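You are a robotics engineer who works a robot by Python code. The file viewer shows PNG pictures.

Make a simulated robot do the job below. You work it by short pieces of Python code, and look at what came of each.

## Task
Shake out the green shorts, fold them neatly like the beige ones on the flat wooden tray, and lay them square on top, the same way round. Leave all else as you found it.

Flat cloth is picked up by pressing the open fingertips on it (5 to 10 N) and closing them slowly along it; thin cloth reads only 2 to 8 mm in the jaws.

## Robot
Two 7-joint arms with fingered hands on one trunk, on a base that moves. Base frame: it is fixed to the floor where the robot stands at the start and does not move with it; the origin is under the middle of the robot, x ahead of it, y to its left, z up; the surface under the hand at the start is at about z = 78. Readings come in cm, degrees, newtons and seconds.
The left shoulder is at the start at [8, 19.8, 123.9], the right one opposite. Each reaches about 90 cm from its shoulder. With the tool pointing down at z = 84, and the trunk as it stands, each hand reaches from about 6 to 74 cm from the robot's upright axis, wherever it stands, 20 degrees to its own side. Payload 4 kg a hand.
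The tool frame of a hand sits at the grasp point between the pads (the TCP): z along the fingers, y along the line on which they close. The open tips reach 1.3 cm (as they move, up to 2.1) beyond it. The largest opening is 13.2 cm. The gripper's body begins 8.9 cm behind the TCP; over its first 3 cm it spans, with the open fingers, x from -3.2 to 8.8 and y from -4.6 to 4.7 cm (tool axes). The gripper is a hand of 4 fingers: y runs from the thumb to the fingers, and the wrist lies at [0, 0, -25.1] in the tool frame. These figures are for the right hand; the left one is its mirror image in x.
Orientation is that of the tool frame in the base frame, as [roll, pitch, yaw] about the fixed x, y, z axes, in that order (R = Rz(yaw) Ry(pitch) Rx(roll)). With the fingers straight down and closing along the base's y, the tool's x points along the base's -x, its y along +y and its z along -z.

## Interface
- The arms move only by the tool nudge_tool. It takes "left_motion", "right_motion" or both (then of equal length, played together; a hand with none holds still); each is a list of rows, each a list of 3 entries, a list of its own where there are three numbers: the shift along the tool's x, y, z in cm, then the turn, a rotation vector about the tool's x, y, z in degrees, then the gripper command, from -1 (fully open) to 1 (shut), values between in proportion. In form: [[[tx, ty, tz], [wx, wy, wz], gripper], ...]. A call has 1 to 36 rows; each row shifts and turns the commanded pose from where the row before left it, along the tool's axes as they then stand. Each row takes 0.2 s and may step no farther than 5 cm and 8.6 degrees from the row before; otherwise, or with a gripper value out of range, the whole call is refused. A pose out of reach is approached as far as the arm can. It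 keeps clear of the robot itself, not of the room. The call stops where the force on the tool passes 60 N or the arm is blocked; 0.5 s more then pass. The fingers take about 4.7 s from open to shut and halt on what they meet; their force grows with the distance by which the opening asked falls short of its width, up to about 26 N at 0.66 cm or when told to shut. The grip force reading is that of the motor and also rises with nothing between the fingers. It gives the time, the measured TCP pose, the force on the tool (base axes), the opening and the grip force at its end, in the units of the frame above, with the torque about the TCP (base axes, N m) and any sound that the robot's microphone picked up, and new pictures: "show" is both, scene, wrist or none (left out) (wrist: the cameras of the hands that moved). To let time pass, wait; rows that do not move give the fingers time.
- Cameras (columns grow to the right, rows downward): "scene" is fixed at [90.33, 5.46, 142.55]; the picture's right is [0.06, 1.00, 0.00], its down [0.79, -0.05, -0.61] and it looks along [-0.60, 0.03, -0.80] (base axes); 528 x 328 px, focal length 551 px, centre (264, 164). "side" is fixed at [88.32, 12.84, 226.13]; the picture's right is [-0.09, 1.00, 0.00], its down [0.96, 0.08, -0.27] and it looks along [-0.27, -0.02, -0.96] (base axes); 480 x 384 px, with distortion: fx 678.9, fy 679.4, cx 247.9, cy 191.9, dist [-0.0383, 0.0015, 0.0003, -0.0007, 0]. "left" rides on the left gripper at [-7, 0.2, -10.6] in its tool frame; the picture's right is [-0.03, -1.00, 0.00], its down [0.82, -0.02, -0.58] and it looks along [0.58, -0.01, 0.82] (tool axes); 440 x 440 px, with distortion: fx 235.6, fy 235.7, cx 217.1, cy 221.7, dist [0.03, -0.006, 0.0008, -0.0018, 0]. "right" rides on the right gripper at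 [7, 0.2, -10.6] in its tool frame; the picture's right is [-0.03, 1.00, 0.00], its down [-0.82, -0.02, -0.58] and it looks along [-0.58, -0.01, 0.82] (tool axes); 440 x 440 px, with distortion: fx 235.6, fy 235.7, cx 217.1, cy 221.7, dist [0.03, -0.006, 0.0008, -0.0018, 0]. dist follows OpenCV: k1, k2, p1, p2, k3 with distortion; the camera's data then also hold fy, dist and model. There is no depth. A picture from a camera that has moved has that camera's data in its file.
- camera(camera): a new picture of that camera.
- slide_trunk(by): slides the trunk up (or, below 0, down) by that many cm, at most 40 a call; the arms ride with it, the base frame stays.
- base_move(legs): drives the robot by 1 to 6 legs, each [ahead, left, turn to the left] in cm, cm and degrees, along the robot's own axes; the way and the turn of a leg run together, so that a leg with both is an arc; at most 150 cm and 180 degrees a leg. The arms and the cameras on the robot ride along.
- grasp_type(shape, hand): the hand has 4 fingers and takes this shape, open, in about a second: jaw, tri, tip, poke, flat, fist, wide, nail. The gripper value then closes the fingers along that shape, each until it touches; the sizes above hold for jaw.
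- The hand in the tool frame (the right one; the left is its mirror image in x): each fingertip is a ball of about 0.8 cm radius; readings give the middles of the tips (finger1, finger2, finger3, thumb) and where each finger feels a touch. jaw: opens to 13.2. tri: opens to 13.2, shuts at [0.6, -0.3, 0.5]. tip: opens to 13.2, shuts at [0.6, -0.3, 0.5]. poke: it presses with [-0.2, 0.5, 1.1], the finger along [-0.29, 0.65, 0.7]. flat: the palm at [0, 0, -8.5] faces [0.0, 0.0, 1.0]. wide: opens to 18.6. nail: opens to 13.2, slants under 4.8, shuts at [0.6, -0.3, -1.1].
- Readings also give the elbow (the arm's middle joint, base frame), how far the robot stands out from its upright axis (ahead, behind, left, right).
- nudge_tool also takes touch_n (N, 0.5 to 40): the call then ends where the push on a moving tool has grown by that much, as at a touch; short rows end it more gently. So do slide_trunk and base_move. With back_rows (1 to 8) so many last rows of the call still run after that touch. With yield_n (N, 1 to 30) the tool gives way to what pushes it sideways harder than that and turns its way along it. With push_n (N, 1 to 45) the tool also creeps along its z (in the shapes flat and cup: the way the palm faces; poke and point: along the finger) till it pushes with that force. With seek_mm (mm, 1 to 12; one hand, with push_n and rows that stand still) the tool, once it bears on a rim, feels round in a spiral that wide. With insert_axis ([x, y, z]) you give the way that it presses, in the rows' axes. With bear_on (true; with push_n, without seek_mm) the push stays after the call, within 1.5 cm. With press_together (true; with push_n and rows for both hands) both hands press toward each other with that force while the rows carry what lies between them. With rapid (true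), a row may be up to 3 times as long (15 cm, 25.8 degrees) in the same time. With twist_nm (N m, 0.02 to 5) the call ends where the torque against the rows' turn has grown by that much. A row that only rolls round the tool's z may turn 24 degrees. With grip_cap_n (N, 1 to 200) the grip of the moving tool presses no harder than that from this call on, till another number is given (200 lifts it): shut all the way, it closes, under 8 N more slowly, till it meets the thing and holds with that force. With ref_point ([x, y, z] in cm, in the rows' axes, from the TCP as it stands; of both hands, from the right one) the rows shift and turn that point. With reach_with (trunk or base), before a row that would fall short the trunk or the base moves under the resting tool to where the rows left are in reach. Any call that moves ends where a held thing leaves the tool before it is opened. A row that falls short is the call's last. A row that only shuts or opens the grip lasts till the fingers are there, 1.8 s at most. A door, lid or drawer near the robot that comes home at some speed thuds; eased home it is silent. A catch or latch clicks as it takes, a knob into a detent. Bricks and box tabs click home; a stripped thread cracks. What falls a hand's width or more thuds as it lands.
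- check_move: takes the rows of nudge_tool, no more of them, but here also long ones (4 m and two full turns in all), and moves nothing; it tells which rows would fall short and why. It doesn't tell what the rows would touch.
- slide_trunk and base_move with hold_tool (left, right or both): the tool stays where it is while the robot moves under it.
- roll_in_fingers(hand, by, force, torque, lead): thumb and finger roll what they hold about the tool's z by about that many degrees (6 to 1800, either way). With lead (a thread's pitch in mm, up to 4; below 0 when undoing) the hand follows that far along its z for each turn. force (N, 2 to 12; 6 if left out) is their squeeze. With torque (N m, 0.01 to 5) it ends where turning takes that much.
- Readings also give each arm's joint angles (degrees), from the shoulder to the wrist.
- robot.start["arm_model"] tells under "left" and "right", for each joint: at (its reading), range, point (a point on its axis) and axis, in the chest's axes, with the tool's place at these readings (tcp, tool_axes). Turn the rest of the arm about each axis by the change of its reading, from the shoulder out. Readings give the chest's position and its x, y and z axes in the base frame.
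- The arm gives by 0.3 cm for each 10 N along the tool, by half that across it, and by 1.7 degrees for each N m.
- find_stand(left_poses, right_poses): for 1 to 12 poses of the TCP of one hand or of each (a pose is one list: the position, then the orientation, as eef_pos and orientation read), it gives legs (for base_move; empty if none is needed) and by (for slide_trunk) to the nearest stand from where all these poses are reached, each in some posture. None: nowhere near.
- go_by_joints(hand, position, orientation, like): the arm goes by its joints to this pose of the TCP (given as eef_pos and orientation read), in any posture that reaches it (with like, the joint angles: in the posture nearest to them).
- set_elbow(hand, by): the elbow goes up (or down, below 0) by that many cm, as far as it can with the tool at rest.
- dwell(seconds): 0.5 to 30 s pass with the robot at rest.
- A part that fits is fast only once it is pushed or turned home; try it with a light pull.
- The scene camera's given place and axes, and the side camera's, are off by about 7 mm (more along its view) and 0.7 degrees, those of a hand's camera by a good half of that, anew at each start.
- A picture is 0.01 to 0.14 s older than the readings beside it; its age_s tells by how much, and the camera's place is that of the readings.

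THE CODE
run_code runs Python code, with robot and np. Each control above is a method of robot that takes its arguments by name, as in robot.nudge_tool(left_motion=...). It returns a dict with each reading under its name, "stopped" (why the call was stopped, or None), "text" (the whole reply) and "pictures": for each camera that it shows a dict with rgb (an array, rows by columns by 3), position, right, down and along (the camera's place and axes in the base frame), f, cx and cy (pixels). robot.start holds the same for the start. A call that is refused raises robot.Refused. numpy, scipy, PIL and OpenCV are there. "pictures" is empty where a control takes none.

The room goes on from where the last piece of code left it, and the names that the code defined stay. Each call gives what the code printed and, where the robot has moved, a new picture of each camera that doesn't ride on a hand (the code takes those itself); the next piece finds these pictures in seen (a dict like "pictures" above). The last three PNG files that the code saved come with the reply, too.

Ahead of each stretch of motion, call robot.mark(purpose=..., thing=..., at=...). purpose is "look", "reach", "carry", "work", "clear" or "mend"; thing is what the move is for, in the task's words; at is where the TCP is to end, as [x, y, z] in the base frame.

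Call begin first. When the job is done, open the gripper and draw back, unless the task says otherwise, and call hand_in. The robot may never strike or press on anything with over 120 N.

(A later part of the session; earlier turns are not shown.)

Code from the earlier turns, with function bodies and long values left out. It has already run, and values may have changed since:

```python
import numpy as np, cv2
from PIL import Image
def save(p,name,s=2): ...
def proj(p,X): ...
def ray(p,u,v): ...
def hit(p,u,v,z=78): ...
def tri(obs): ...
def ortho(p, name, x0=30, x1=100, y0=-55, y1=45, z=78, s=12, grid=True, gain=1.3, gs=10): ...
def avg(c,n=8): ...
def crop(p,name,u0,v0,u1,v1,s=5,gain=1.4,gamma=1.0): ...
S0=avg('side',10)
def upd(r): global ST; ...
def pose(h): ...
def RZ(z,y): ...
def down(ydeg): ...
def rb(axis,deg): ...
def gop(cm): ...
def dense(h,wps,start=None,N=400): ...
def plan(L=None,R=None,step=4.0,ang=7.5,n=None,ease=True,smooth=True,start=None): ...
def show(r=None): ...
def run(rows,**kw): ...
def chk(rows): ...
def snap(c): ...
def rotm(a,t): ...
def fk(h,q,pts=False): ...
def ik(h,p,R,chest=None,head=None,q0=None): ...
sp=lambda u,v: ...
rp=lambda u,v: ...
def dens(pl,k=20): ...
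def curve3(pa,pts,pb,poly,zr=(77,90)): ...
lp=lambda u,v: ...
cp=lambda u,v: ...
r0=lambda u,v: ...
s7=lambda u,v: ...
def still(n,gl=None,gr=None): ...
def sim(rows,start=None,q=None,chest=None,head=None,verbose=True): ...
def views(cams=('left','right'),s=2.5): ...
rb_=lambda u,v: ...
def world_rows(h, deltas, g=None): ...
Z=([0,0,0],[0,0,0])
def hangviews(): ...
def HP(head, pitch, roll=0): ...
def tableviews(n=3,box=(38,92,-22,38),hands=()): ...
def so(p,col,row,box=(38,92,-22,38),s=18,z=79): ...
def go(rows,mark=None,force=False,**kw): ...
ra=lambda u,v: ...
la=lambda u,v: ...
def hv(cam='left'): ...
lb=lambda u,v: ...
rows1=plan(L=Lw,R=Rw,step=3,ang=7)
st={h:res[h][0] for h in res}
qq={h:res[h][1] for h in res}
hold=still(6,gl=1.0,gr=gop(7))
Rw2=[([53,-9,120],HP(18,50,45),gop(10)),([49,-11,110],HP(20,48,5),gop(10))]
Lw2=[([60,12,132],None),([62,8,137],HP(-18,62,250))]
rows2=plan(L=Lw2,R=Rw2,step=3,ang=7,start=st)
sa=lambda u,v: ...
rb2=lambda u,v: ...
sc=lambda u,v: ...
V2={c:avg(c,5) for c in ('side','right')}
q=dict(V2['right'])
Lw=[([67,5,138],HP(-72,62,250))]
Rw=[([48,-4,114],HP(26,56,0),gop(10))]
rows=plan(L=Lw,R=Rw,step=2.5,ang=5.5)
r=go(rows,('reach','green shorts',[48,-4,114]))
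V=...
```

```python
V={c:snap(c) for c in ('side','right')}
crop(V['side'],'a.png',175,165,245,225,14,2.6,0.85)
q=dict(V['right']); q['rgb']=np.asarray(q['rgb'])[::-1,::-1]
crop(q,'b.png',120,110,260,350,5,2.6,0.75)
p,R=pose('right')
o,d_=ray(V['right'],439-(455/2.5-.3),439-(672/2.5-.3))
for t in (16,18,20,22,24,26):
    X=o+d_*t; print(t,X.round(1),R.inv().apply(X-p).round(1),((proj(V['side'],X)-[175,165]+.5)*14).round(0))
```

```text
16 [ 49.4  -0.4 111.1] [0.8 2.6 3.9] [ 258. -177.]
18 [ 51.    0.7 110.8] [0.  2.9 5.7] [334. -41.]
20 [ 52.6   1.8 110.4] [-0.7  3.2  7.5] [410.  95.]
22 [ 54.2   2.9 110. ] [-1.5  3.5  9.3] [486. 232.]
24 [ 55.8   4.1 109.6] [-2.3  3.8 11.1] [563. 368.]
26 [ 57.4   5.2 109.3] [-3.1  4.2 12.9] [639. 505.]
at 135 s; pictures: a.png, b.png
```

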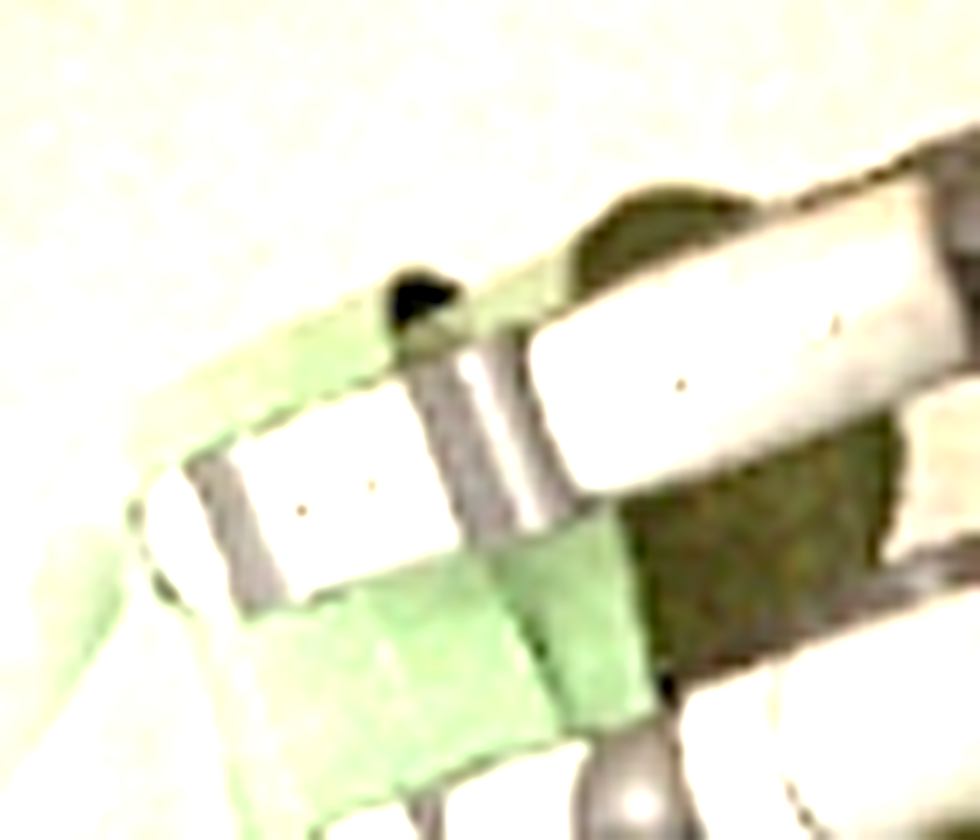

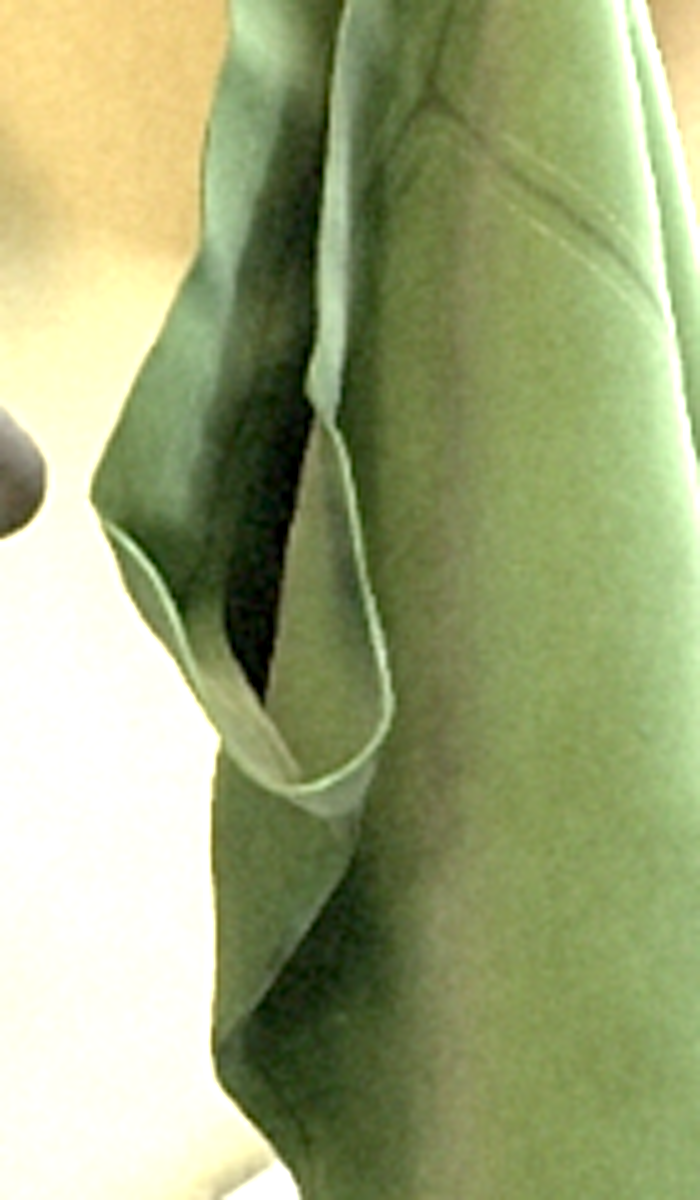

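```python
Ra=V['right']; g=gop(10)
rows={'right_motion':[[[0,1.1,0.7],[0,0,0],g],[[0,1.7,1.2],[0,0,0],g],[[0,1.0,0.9],[0,0,0],g]]}
r=go(rows,('reach','green shorts',[58,5,111]))
Rb=snap('right')
q=dict(Rb); q['rgb']=np.asarray(q['rgb'])[::-1,::-1]
crop(q,'b.png',150,110,290,350,5,2.6,0.75)
```

```text
left p [ 67.07   5.11 138.08] z [ 0.27 -0.84 -0.46] y [-0.46  0.31 -0.83] open 0.0 gf 26.1 F [-0.1, 1.7, -7.0] J [7.1, 54.4, 39.8, 46.9, 112.4, -132.2, -151.4]
right p [ 48.44   0.61 112.38] z [ 0.74  0.36 -0.56] y [-0.43  0.9   0.  ] open 9.69 gf 0.0 F [2.3, -0.7, 0.1] J [-27.7, -19.5, 41.4, 123.9, 143.2, 109.3, 56.1]
t 137.1 stopped None base [-0.11, 0.26, 0.1] chest [0.39, 0.08, 133.41]
  > right joints allow a turn about the tool's z of: [120.0, -240.0]
at 137 s; pictures: scene, side, b.png
```

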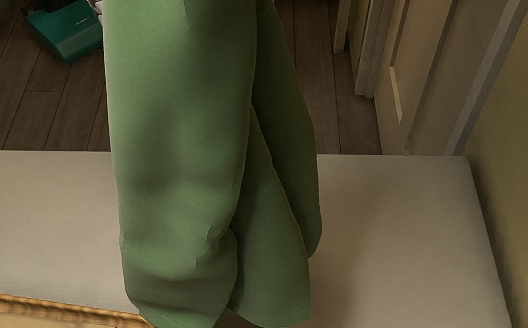

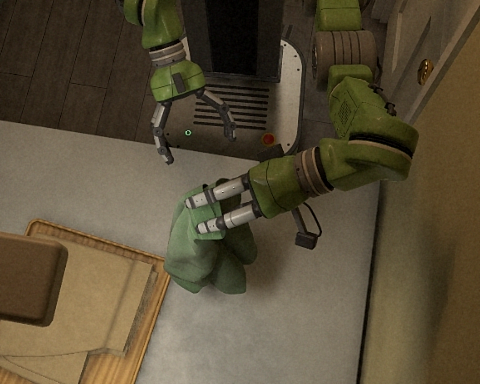

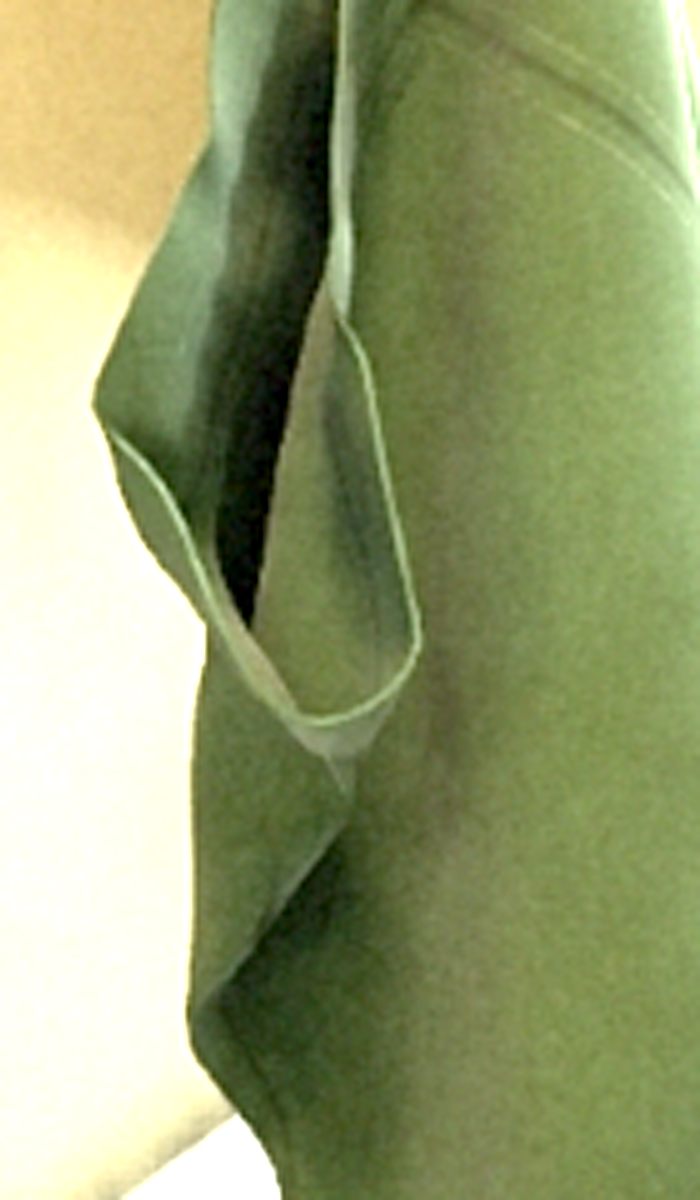

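```python
A_=lambda u,v:(Ra,439-(120+u/5-.4),439-(110+v/5-.4))
B_=lambda u,v:(Rb,439-(150+u/5-.4),439-(110+v/5-.4))
p,R=pose('right')
for nm,a,b in [('U bottom',(300,790),(315,722)),('U right',(390,710),(418,640)),('left bulge',(92,497),(94,402)),('right kink',(325,420),(335,305)),('seam',(352,850),(348,810)),('knee',(215,1050),(190,1020)),('T',(430,100),(420,3))]:
    X,e=tri([A_(*a),B_(*b)]); print(nm,X.round(1),np.round(e,2),'tool',R.inv().apply(X-p).round(1))
ims=[];ims2=[]
for i in range(4):
    upd(robot.dwell(seconds=0.5))
    a=snap('right');b=snap('side')
    ims.append(cv2.resize(np.asarray(a['rgb'])[::-1,::-1][150:290,160:250].copy(),None,fx=3.5,fy=3.5,interpolation=cv2.INTER_CUBIC))
    ims2.append(cv2.resize(np.asarray(b['rgb'])[165:210,190:235].copy(),None,fx=7,fy=7,interpolation=cv2.INTER_CUBIC))
im=np.vstack([np.hstack(ims),np.hstack(ims2)]).astype(float)
Image.fromarray((np.clip(im*2.2/255,0,1)**0.8*255).astype(np.uint8)).save('a.png')
```

```text
U bottom [ 58.8   6.5 109.1] [0.09 0.09] tool [-4.   0.8 11.7]
U right [ 59.4   4.4 110.9] [0.02 0.02] tool [-5.2 -1.4 10.3]
left bulge [ 56.1   9.9 115.8] [0.07 0.07] tool [-9.   5.1  7.1]
right kink [ 58.5   5.5 117.6] [0.25 0.25] tool [-10.6   0.1   6.4]
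seam [ 63.4   8.1 106.4] [0.07 0.07] tool [-4.5  0.2 17.2]
knee [ 63.8  13.1 100.3] [0.01 0.01] tool [-0.8  4.5 22.7]
T [ 66.2   6.7 127.4] [0.02 0.02] tool [-22.9  -2.2   6.9]
at 140 s; pictures: scene, side, a.png
```

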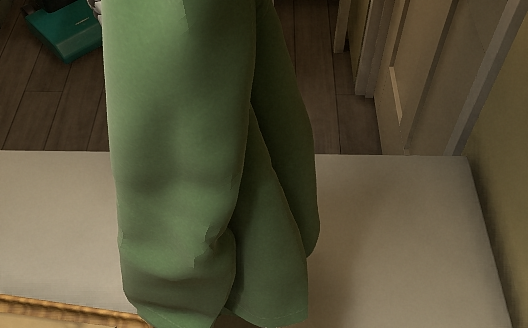

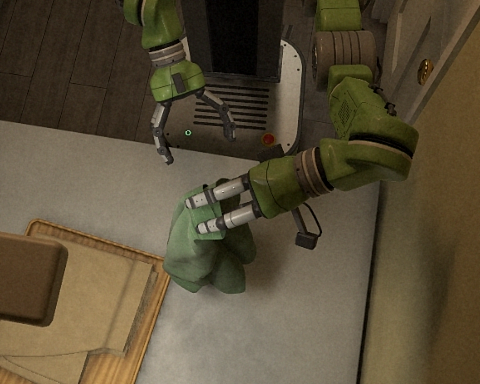

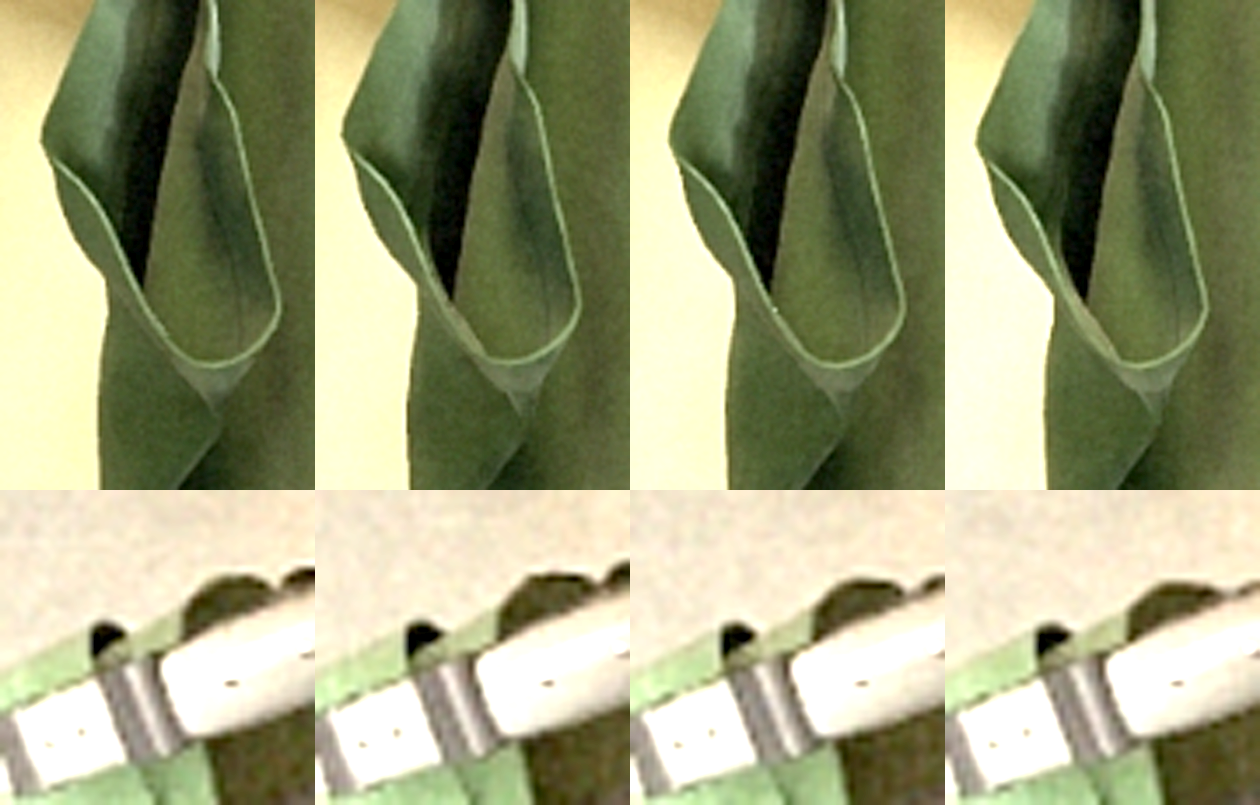

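```python
a=avg('right',8); b=avg('side',8)
q=dict(a); q['rgb']=q['rgb'][::-1,::-1]
crop(q,'b.png',150,110,290,350,5,2.6,0.75)
s=14; im=cv2.resize(b['rgb'][160:220,185:255].astype(np.float32),None,fx=s,fy=s,interpolation=cv2.INTER_CUBIC)
im=np.ascontiguousarray((np.clip(im*2.2/255,0,1)**0.85*255).astype(np.uint8))
for nm,(u,v),col in [('bulge',(97,405),(255,0,0)),('U',(330,722),(0,0,255)),('mid',(190,540),(255,0,255)),('knee',(195,1020),(0,160,255))]:
    o,d_=ray(a,439-(150+u/5-.4),439-(110+v/5-.4))
    for t in range(16,36,2):
        X=o+d_*t; uv=((proj(b,X)-[185,160]+.5)*s).astype(int)
        cv2.circle(im,tuple(map(int,uv)),4,col,-1); cv2.putText(im,str(t),(int(uv[0])+5,int(uv[1])),0,0.5,col,1)
        if t in(20,22,24,26): print(nm,t,X.round(1))
Image.fromarray(im).save('a.png')
```

```text
bulge 20 [ 52.6   7.1 115.2]
bulge 22 [ 54.2   8.3 115.5]
bulge 24 [ 55.8   9.6 115.8]
bulge 26 [ 57.3  10.8 116. ]
U 20 [ 54.6   4.  109.9]
U 22 [ 56.4   4.9 109.6]
U 24 [ 58.1   5.8 109.4]
U 26 [ 59.9   6.7 109.1]
mid 20 [ 53.6   6.  113. ]
mid 22 [ 55.3   7.1 113. ]
mid 24 [ 57.    8.2 113.1]
mid 26 [ 58.6   9.3 113.1]
knee 20 [ 52.5   5.4 105.5]
knee 22 [ 54.1   6.4 104.8]
knee 24 [ 55.6   7.5 104.1]
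knee 26 [ 57.2   8.5 103.4]
at 140 s; pictures: b.png, a.png
```

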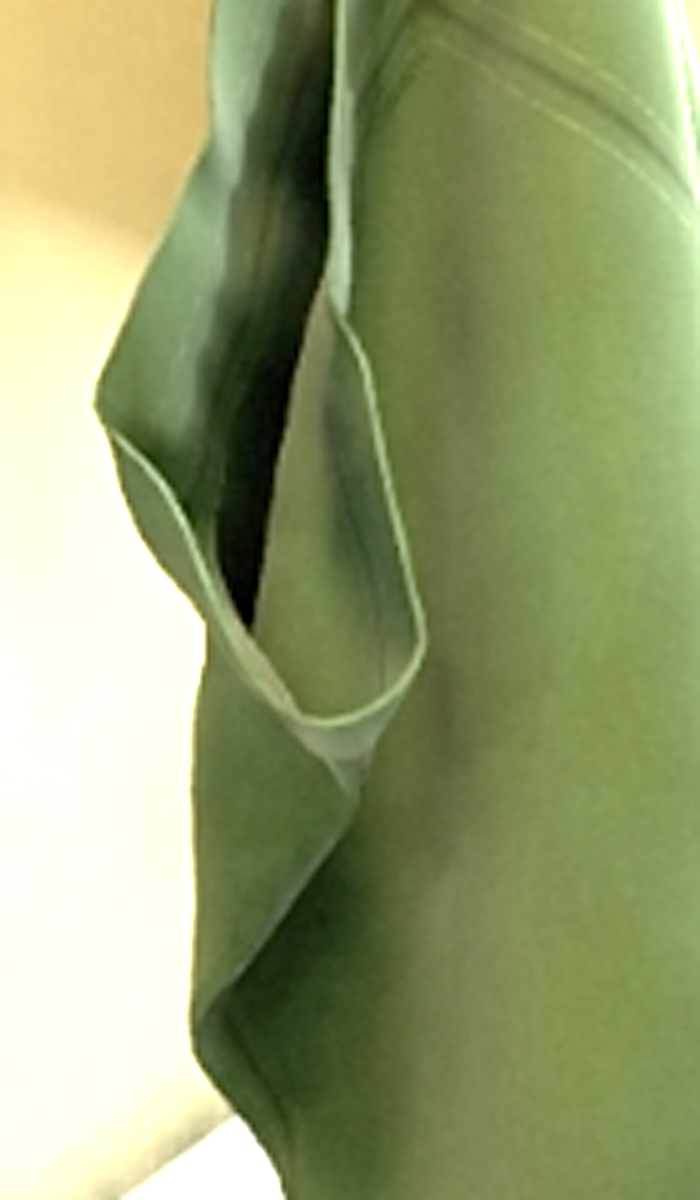

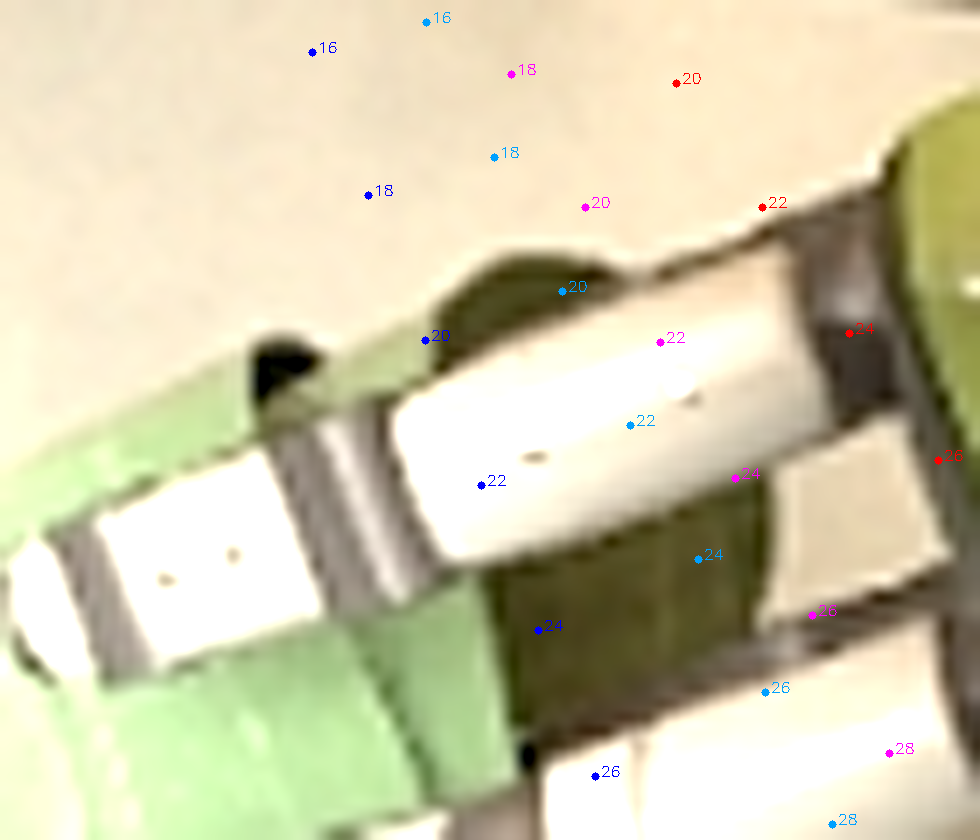

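```python
a_=HP(25,78).as_matrix()[:,2]; m_=np.array([0.043,0.305,0.951])
RRg=RZ(a_,np.cross(a_,-m_)); tg=np.array([57.4,6.2,112.5])
rows=plan(R=[(tg-6*a_,RRg,gop(9))],step=2.5,ang=6)
sim(plan(R=[(tg-6*a_,RRg,gop(9)),(tg,RRg)]))
r=go(rows,('reach','green shorts',tg))
if r:
    a2=avg('right',8)
    q=dict(a2); q['rgb']=q['rgb'][::-1,::-1]
    crop(q,'b.png',110,100,340,400,3.6,2.6,0.75)
```

```text
right end q [-30.  -9.  23. 115. 158.  60.  64.] bad []
left p [ 67.05   5.08 138.09] z [ 0.27 -0.84 -0.46] y [-0.46  0.31 -0.83] open 0.0 gf 26.2 F [-0.1, 1.7, -6.8] J [7.1, 54.4, 39.8, 46.8, 112.4, -132.2, -151.4]
right p [ 52.12   3.78 113.78] z [ 0.89  0.41 -0.2 ] y [-0.46  0.85 -0.26] open 8.66 gf 0.1 F [2.1, -0.1, -1.0] J [-31.3, -18.1, 24.2, 126.1, 155.2, 63.4, 63.4]
t 142.5 stopped None base [-0.11, 0.26, 0.1] chest [0.37, 0.06, 133.41]
  > right joints allow a turn about the tool's z of: [110.0, -240.0]
at 143 s; pictures: scene, side, b.png
```

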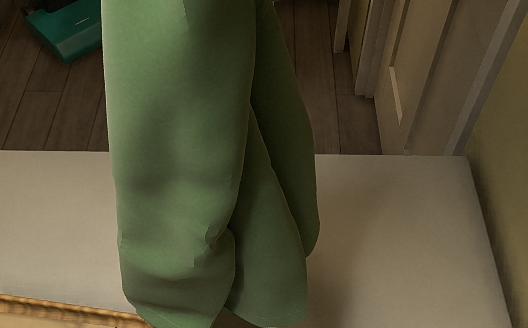

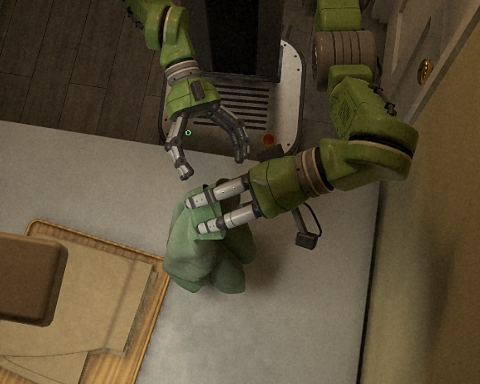

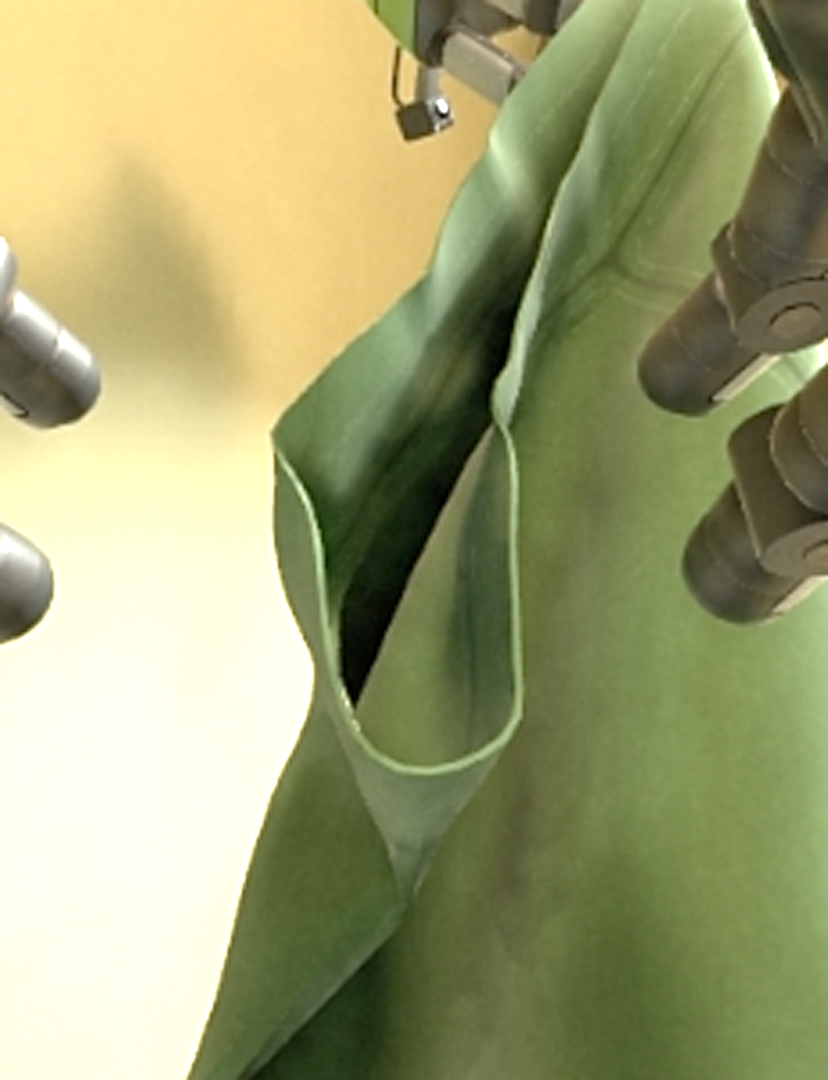

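```python
A_=lambda u,v:(a,439-(150+u/5-.4),439-(110+v/5-.4))
B_=lambda u,v:(a2,439-(110+u/3.6-.36),439-(100+v/3.6-.36))
p,R=pose('right')
for nm,x1,x2 in [('U bottom',(335,722),(415,770)),('U right',(422,645),(518,712)),('left bulge',(96,403),(273,433)),('right kink',(335,305),(500,420)),('seam',(355,800),(405,900)),('T',(420,3),(613,265))]:
    X,e=tri([A_(*x1),B_(*x2)]); print(nm,X.round(1),np.round(e,2),'tool',R.inv().apply(X-p).round(1))
```

```text
U bottom [ 56.6   4.9 109.6] [0.04 0.04] tool [ 3.3 -0.1  5.3]
U right [ 57.3   3.4 111. ] [0.02 0.02] tool [ 2.4 -2.   5. ]
left bulge [ 55.7   9.6 115.8] [0.06 0.06] tool [-4.   2.8  5.2]
right kink [ 59.6   6.1 118.1] [0.03 0.03] tool [-5.3 -2.5  6.7]
seam [ 61.5   6.9 107.1] [0.02 0.02] tool [ 4.7  0.1 11. ]
T [ 65.4   6.2 127. ] [0.13 0.13] tool [-14.2  -7.4  10.1]
at 143 s; pictures: none, as the robot has not moved
```

```python
g=gop(9)
rows={'right_motion':[[[0,0,1.7],[0,0,0],g],[[0,0,2.5],[0,0,0],g],[[0,0,2.2],[0,0,0],g],[[0,0,1.2],[0,0,0],g]]+still(17,gr=1.0)['right_motion']}
r=go(rows,('reach','green shorts',[58.9,6.9,112.3]))
if r:
    q=dict(snap('right')); q['rgb']=np.asarray(q['rgb'])[::-1,::-1]; crop(q,'b.png',0,0,440,440,2.5,2,0.8)
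```

```text
left p [ 67.06   5.1  138.09] z [ 0.27 -0.84 -0.46] y [-0.46  0.31 -0.83] open 0.0 gf 26.1 F [-0.5, 1.9, -7.3] J [7.1, 54.3, 39.9, 46.9, 112.5, -132.2, -151.4]
right p [ 58.93   6.92 112.23] z [ 0.89  0.41 -0.2 ] y [-0.46  0.85 -0.26] open 0.0 gf 26.5 F [2.8, -1.3, 1.1] J [-29.8, -6.0, 21.8, 112.1, 158.3, 58.1, 64.2]
t 150.6 stopped None base [-0.11, 0.26, 0.1] chest [0.4, 0.08, 133.41]
  > right joints allow a turn about the tool's z of: [100.0, -240.0]
at 151 s; pictures: scene, side, b.png
```

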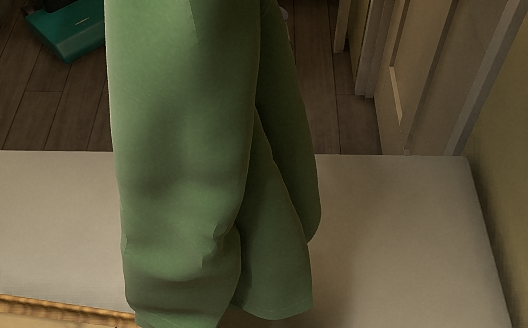

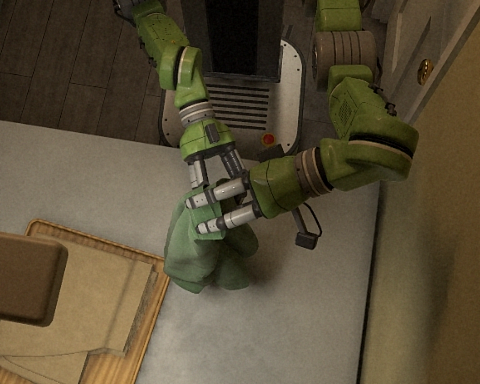

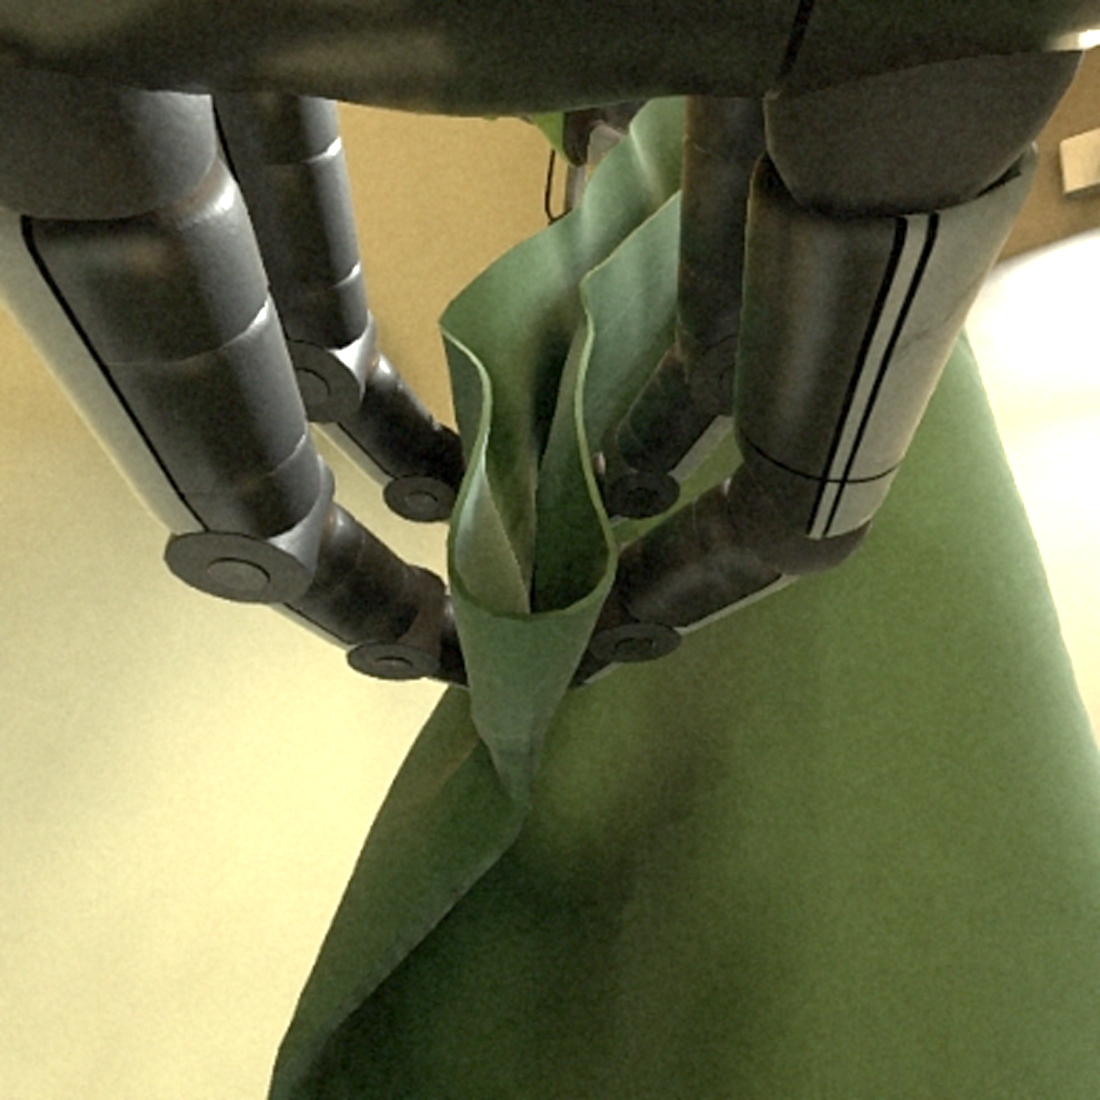

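```python
Lw=[([65,13,136],HP(-38,62,258)),([61,21,136],HP(-5,62,270))]
Rw=[([59,-3,122],HP(12,70,-45)),([61,-8,136],HP(5,62,-90))]
rows=plan(L=Lw,R=Rw,step=2.8,ang=6.5)
sim(rows)
r=go(rows,('work','green shorts',[61,-8,136]))
def hv2():
    V={c:snap(c) for c in ('side','right','scene','left')}
    crop(V['side'],'a.png',60,80,400,320,3.6,2.0,0.9)
    a=np.rot90(np.asarray(V['left']['rgb']),1); b=np.rot90(np.asarray(V['right']['rgb']),-1)
    crop({'rgb':np.hstack([a,b])},'b.png',0,0,880,440,1.7,1.8,0.8)
    crop(V['scene'],'c.png',0,0,528,328,2.5,1.9,0.9)
    return V
if r:
    upd(robot.dwell(seconds=1.0)); V=hv2()
```

```text
left end q [   6.   19.   61.   91.   65. -141. -127.] bad []
right end q [-18.  11.  75.  78. 122. 129. -43.] bad []
left p [ 60.97  20.99 136.1 ] z [ 0.88 -0.08 -0.47] y [-0.47  0.04 -0.88] open 0.0 gf 26.1 F [1.3, -3.4, -0.9] J [5.8, 18.5, 62.7, 90.1, 64.8, -141.1, -127.1]
right p [ 61.02  -7.95 136.  ] z [ 0.88  0.08 -0.47] y [-0.47 -0.05 -0.88] open 0.0 gf 26.0 F [3.3, 0.7, -3.5] J [-17.8, 12.7, 73.0, 79.3, 121.4, 129.9, -43.9]
t 154.3 stopped None base [-0.11, 0.26, 0.1] chest [0.38, 0.07, 133.41]
  > left joints allow a turn about the tool's z of: [60.0, -310.0]
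  > right joints allow a turn about the tool's z of: [240.0, -140.0]
at 156 s; pictures: scene, side, a.png, b.png, c.png
```

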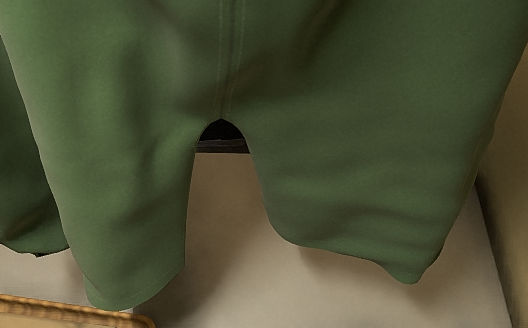

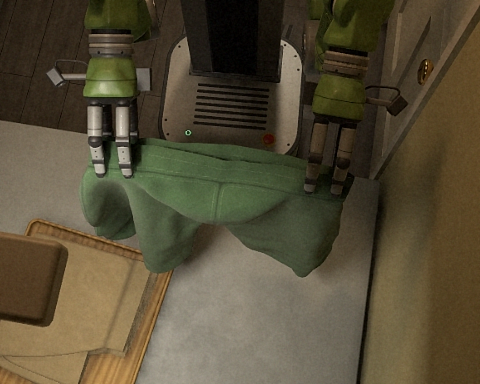

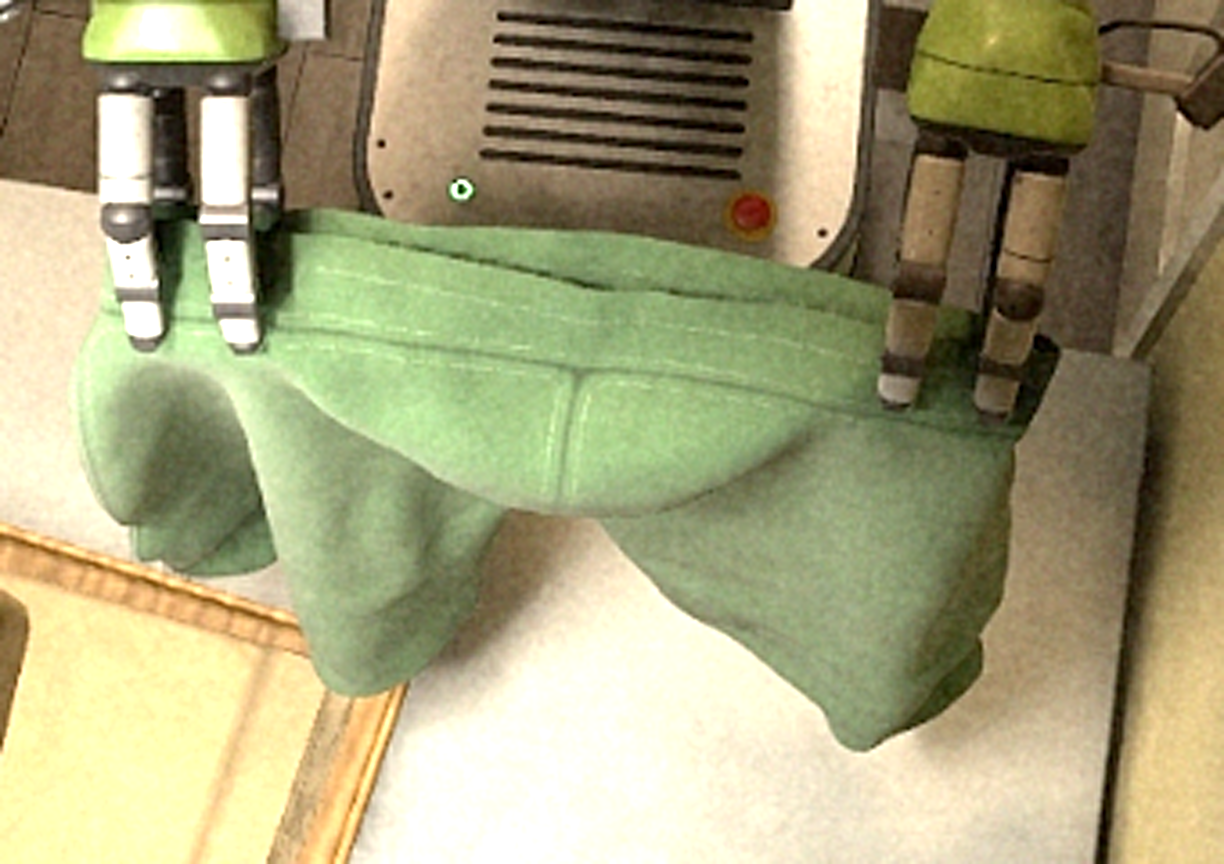

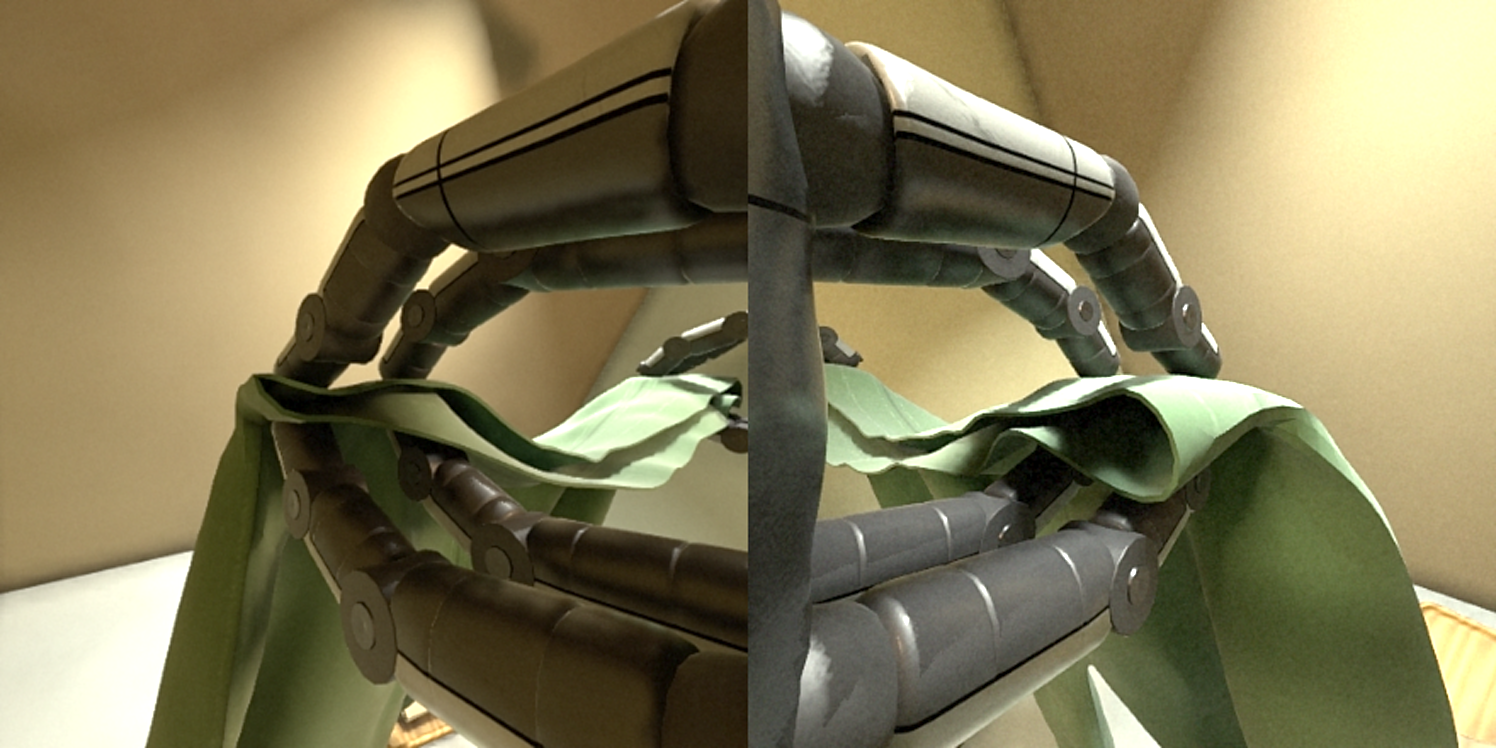

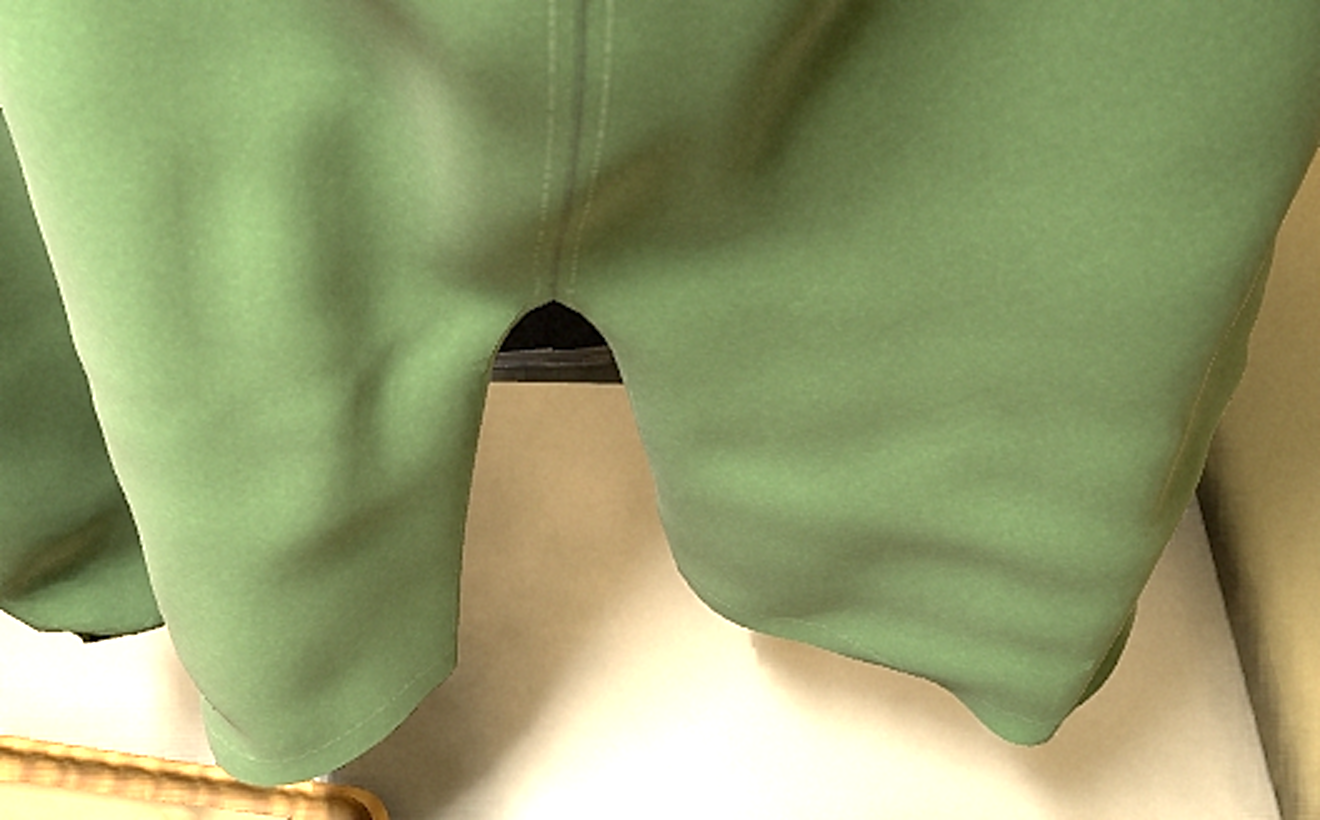

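```python
ims=[]
for c in ('left','right'):
    p=V[c]; s=2.0
    im=cv2.resize(np.asarray(p['rgb']).astype(np.float32),None,fx=s,fy=s,interpolation=cv2.INTER_CUBIC)
    im=np.ascontiguousarray((np.clip(im*1.5/255,0,1)**0.85*255).astype(np.uint8))
    for z in range(120,200,10):
        pts=np.array([hit(S0,u,v,z) for u,v in [(0,234),(66,243),(52,325),(0,318)]])
        if c=='left': print(z,pts.round(0).tolist())
        uv=((proj(p,pts)+.5)*s)
        if np.all(np.abs(uv)<3000):
            cv2.polylines(im,[uv.astype(np.int32)],True,(255,0,0),1); cv2.putText(im,str(z),tuple(map(int,uv[2])),0,0.5,(0,0,255),1)
    ims.append(im)
Image.fromarray(np.hstack(ims)).save('a.png')
```

```text
120 [[69.0, -29.0, 120.0], [69.0, -18.0, 120.0], [82.0, -18.0, 120.0], [82.0, -26.0, 120.0]]
130 [[71.0, -25.0, 130.0], [71.0, -15.0, 130.0], [83.0, -15.0, 130.0], [83.0, -23.0, 130.0]]
140 [[73.0, -21.0, 140.0], [73.0, -12.0, 140.0], [83.0, -12.0, 140.0], [83.0, -19.0, 140.0]]
150 [[74.0, -17.0, 150.0], [75.0, -9.0, 150.0], [84.0, -9.0, 150.0], [84.0, -15.0, 150.0]]
160 [[76.0, -13.0, 160.0], [77.0, -6.0, 160.0], [85.0, -6.0, 160.0], [84.0, -12.0, 160.0]]
170 [[78.0, -9.0, 170.0], [78.0, -3.0, 170.0], [85.0, -4.0, 170.0], [85.0, -8.0, 170.0]]
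180 [[80.0, -5.0, 180.0], [80.0, -1.0, 180.0], [86.0, -1.0, 180.0], [86.0, -4.0, 180.0]]
190 [[82.0, -1.0, 190.0], [82.0, 2.0, 190.0], [86.0, 2.0, 190.0], [86.0, -0.0, 190.0]]
at 156 s; pictures: a.png
```

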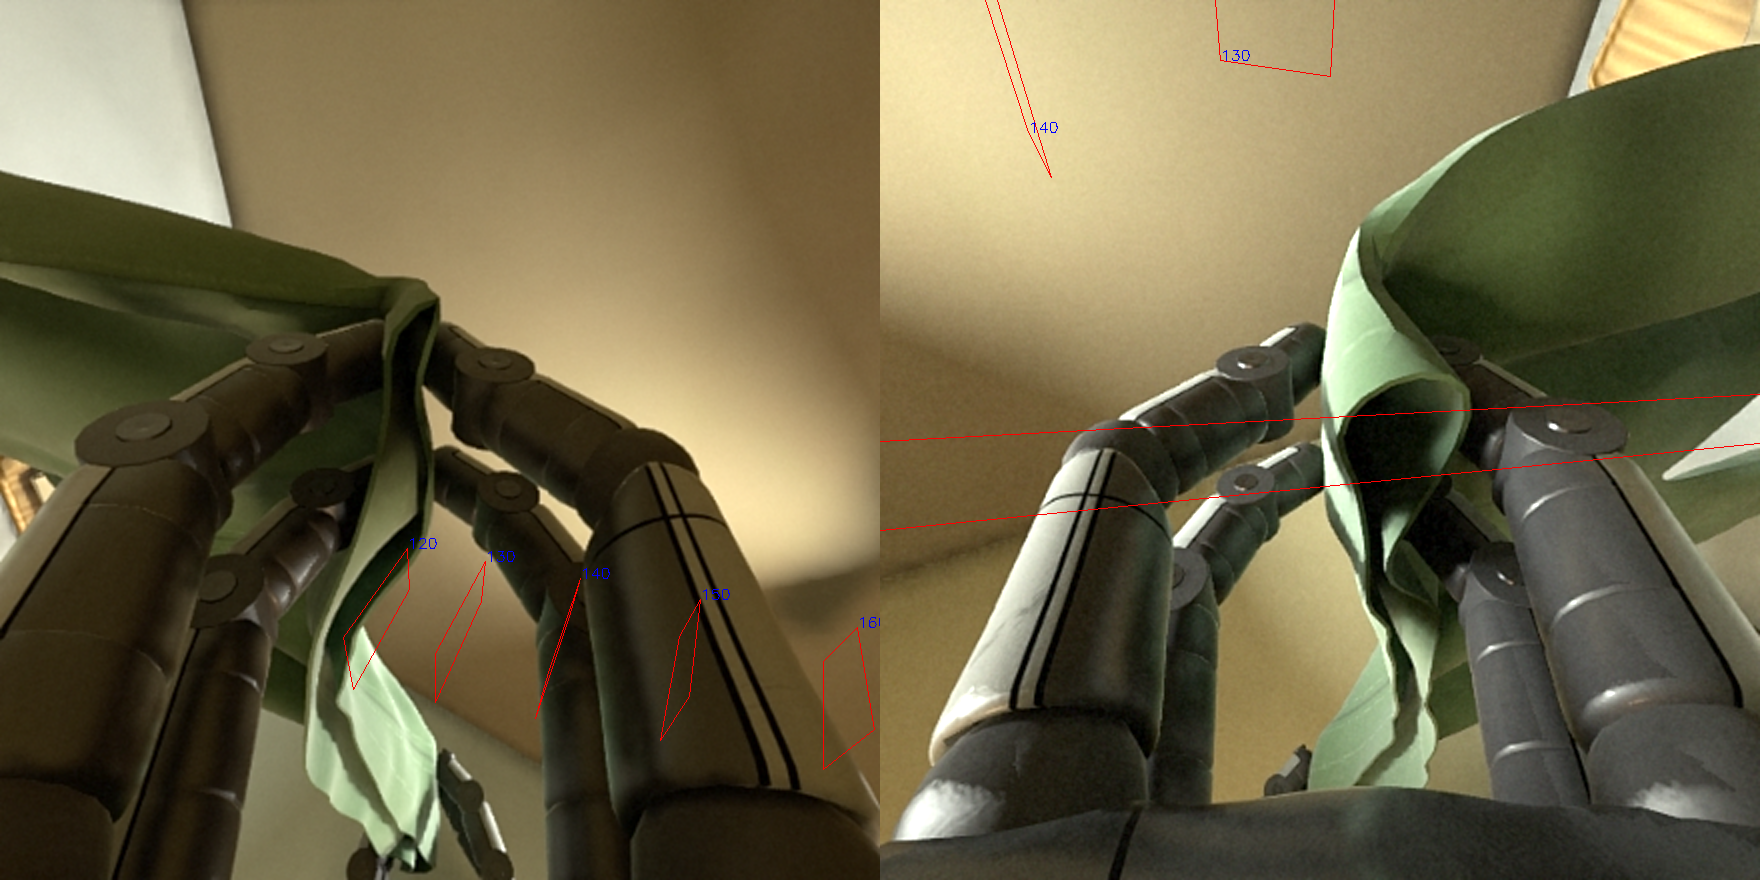

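```python
rows=plan(L=[([62,16.4,142],HP(0,62,270))],R=[([62,-14.2,142],HP(0,62,-90))],step=2.5)
res=sim(rows,verbose=False)
r=go(rows,('work','green shorts',[62,16.4,142]))
if r:
    dn=([-6,0,-12.5],[0,12,0]); up=([6,0,12.5],[0,-12,0])
    d=[dn,Z,up,Z,dn,Z,up,Z,dn,Z,([4,0,7],[0,-8,0]),Z]
    rows={'left_motion':world_rows('left',d),'right_motion':world_rows('right',d)}
    r=go(rows,('work','green shorts',[60,16.4,136.5]),rapid=True)
    if r:
        upd(robot.dwell(seconds=1.0)); V=hv2()
```

```text
left p [ 61.95  16.31 141.91] z [ 0.88 -0.   -0.47] y [-0.47  0.   -0.88] open 0.0 gf 26.2 F [1.0, -3.7, -1.6] J [-6.2, 29.9, 64.7, 79.7, 53.2, -146.4, -120.5]
right p [ 62.05 -14.17 141.94] z [ 0.88  0.   -0.47] y [-0.47  0.   -0.88] open 0.0 gf 25.9 F [2.1, 0.0, -0.6] J [-9.9, 23.2, 77.4, 68.3, 120.0, 136.1, -48.9]
t 162.2 stopped None base [-0.11, 0.26, 0.1] chest [0.4, 0.0, 133.41]
  > left joints allow a turn about the tool's z of: [60.0, -300.0]
  > right joints allow a turn about the tool's z of: [240.0, -130.0]
left p [ 59.86  16.36 136.54] z [ 0.85  0.   -0.53] y [-0.53  0.   -0.85] open 0.0 gf 25.7 F [1.2, -3.9, 0.1] J [-6.5, 8.3, 84.3, 72.4, 45.1, -135.8, -127.6]
right p [ 60.15 -14.19 136.46] z [ 0.85  0.   -0.53] y [-0.53  0.   -0.85] open 0.0 gf 26.2 F [3.0, 0.9, 0.1] J [-10.3, 10.2, 82.0, 72.7, 119.7, 136.2, -48.2]
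t 166.5 stopped None base [-0.11, 0.26, 0.1] chest [0.24, -0.0, 133.53]
  > left joints allow a turn about the tool's z of: [60.0, -300.0]
  > right joints allow a turn about the tool's z of: [240.0, -130.0]
at 168 s; pictures: scene, side, a.png, b.png, c.png
```

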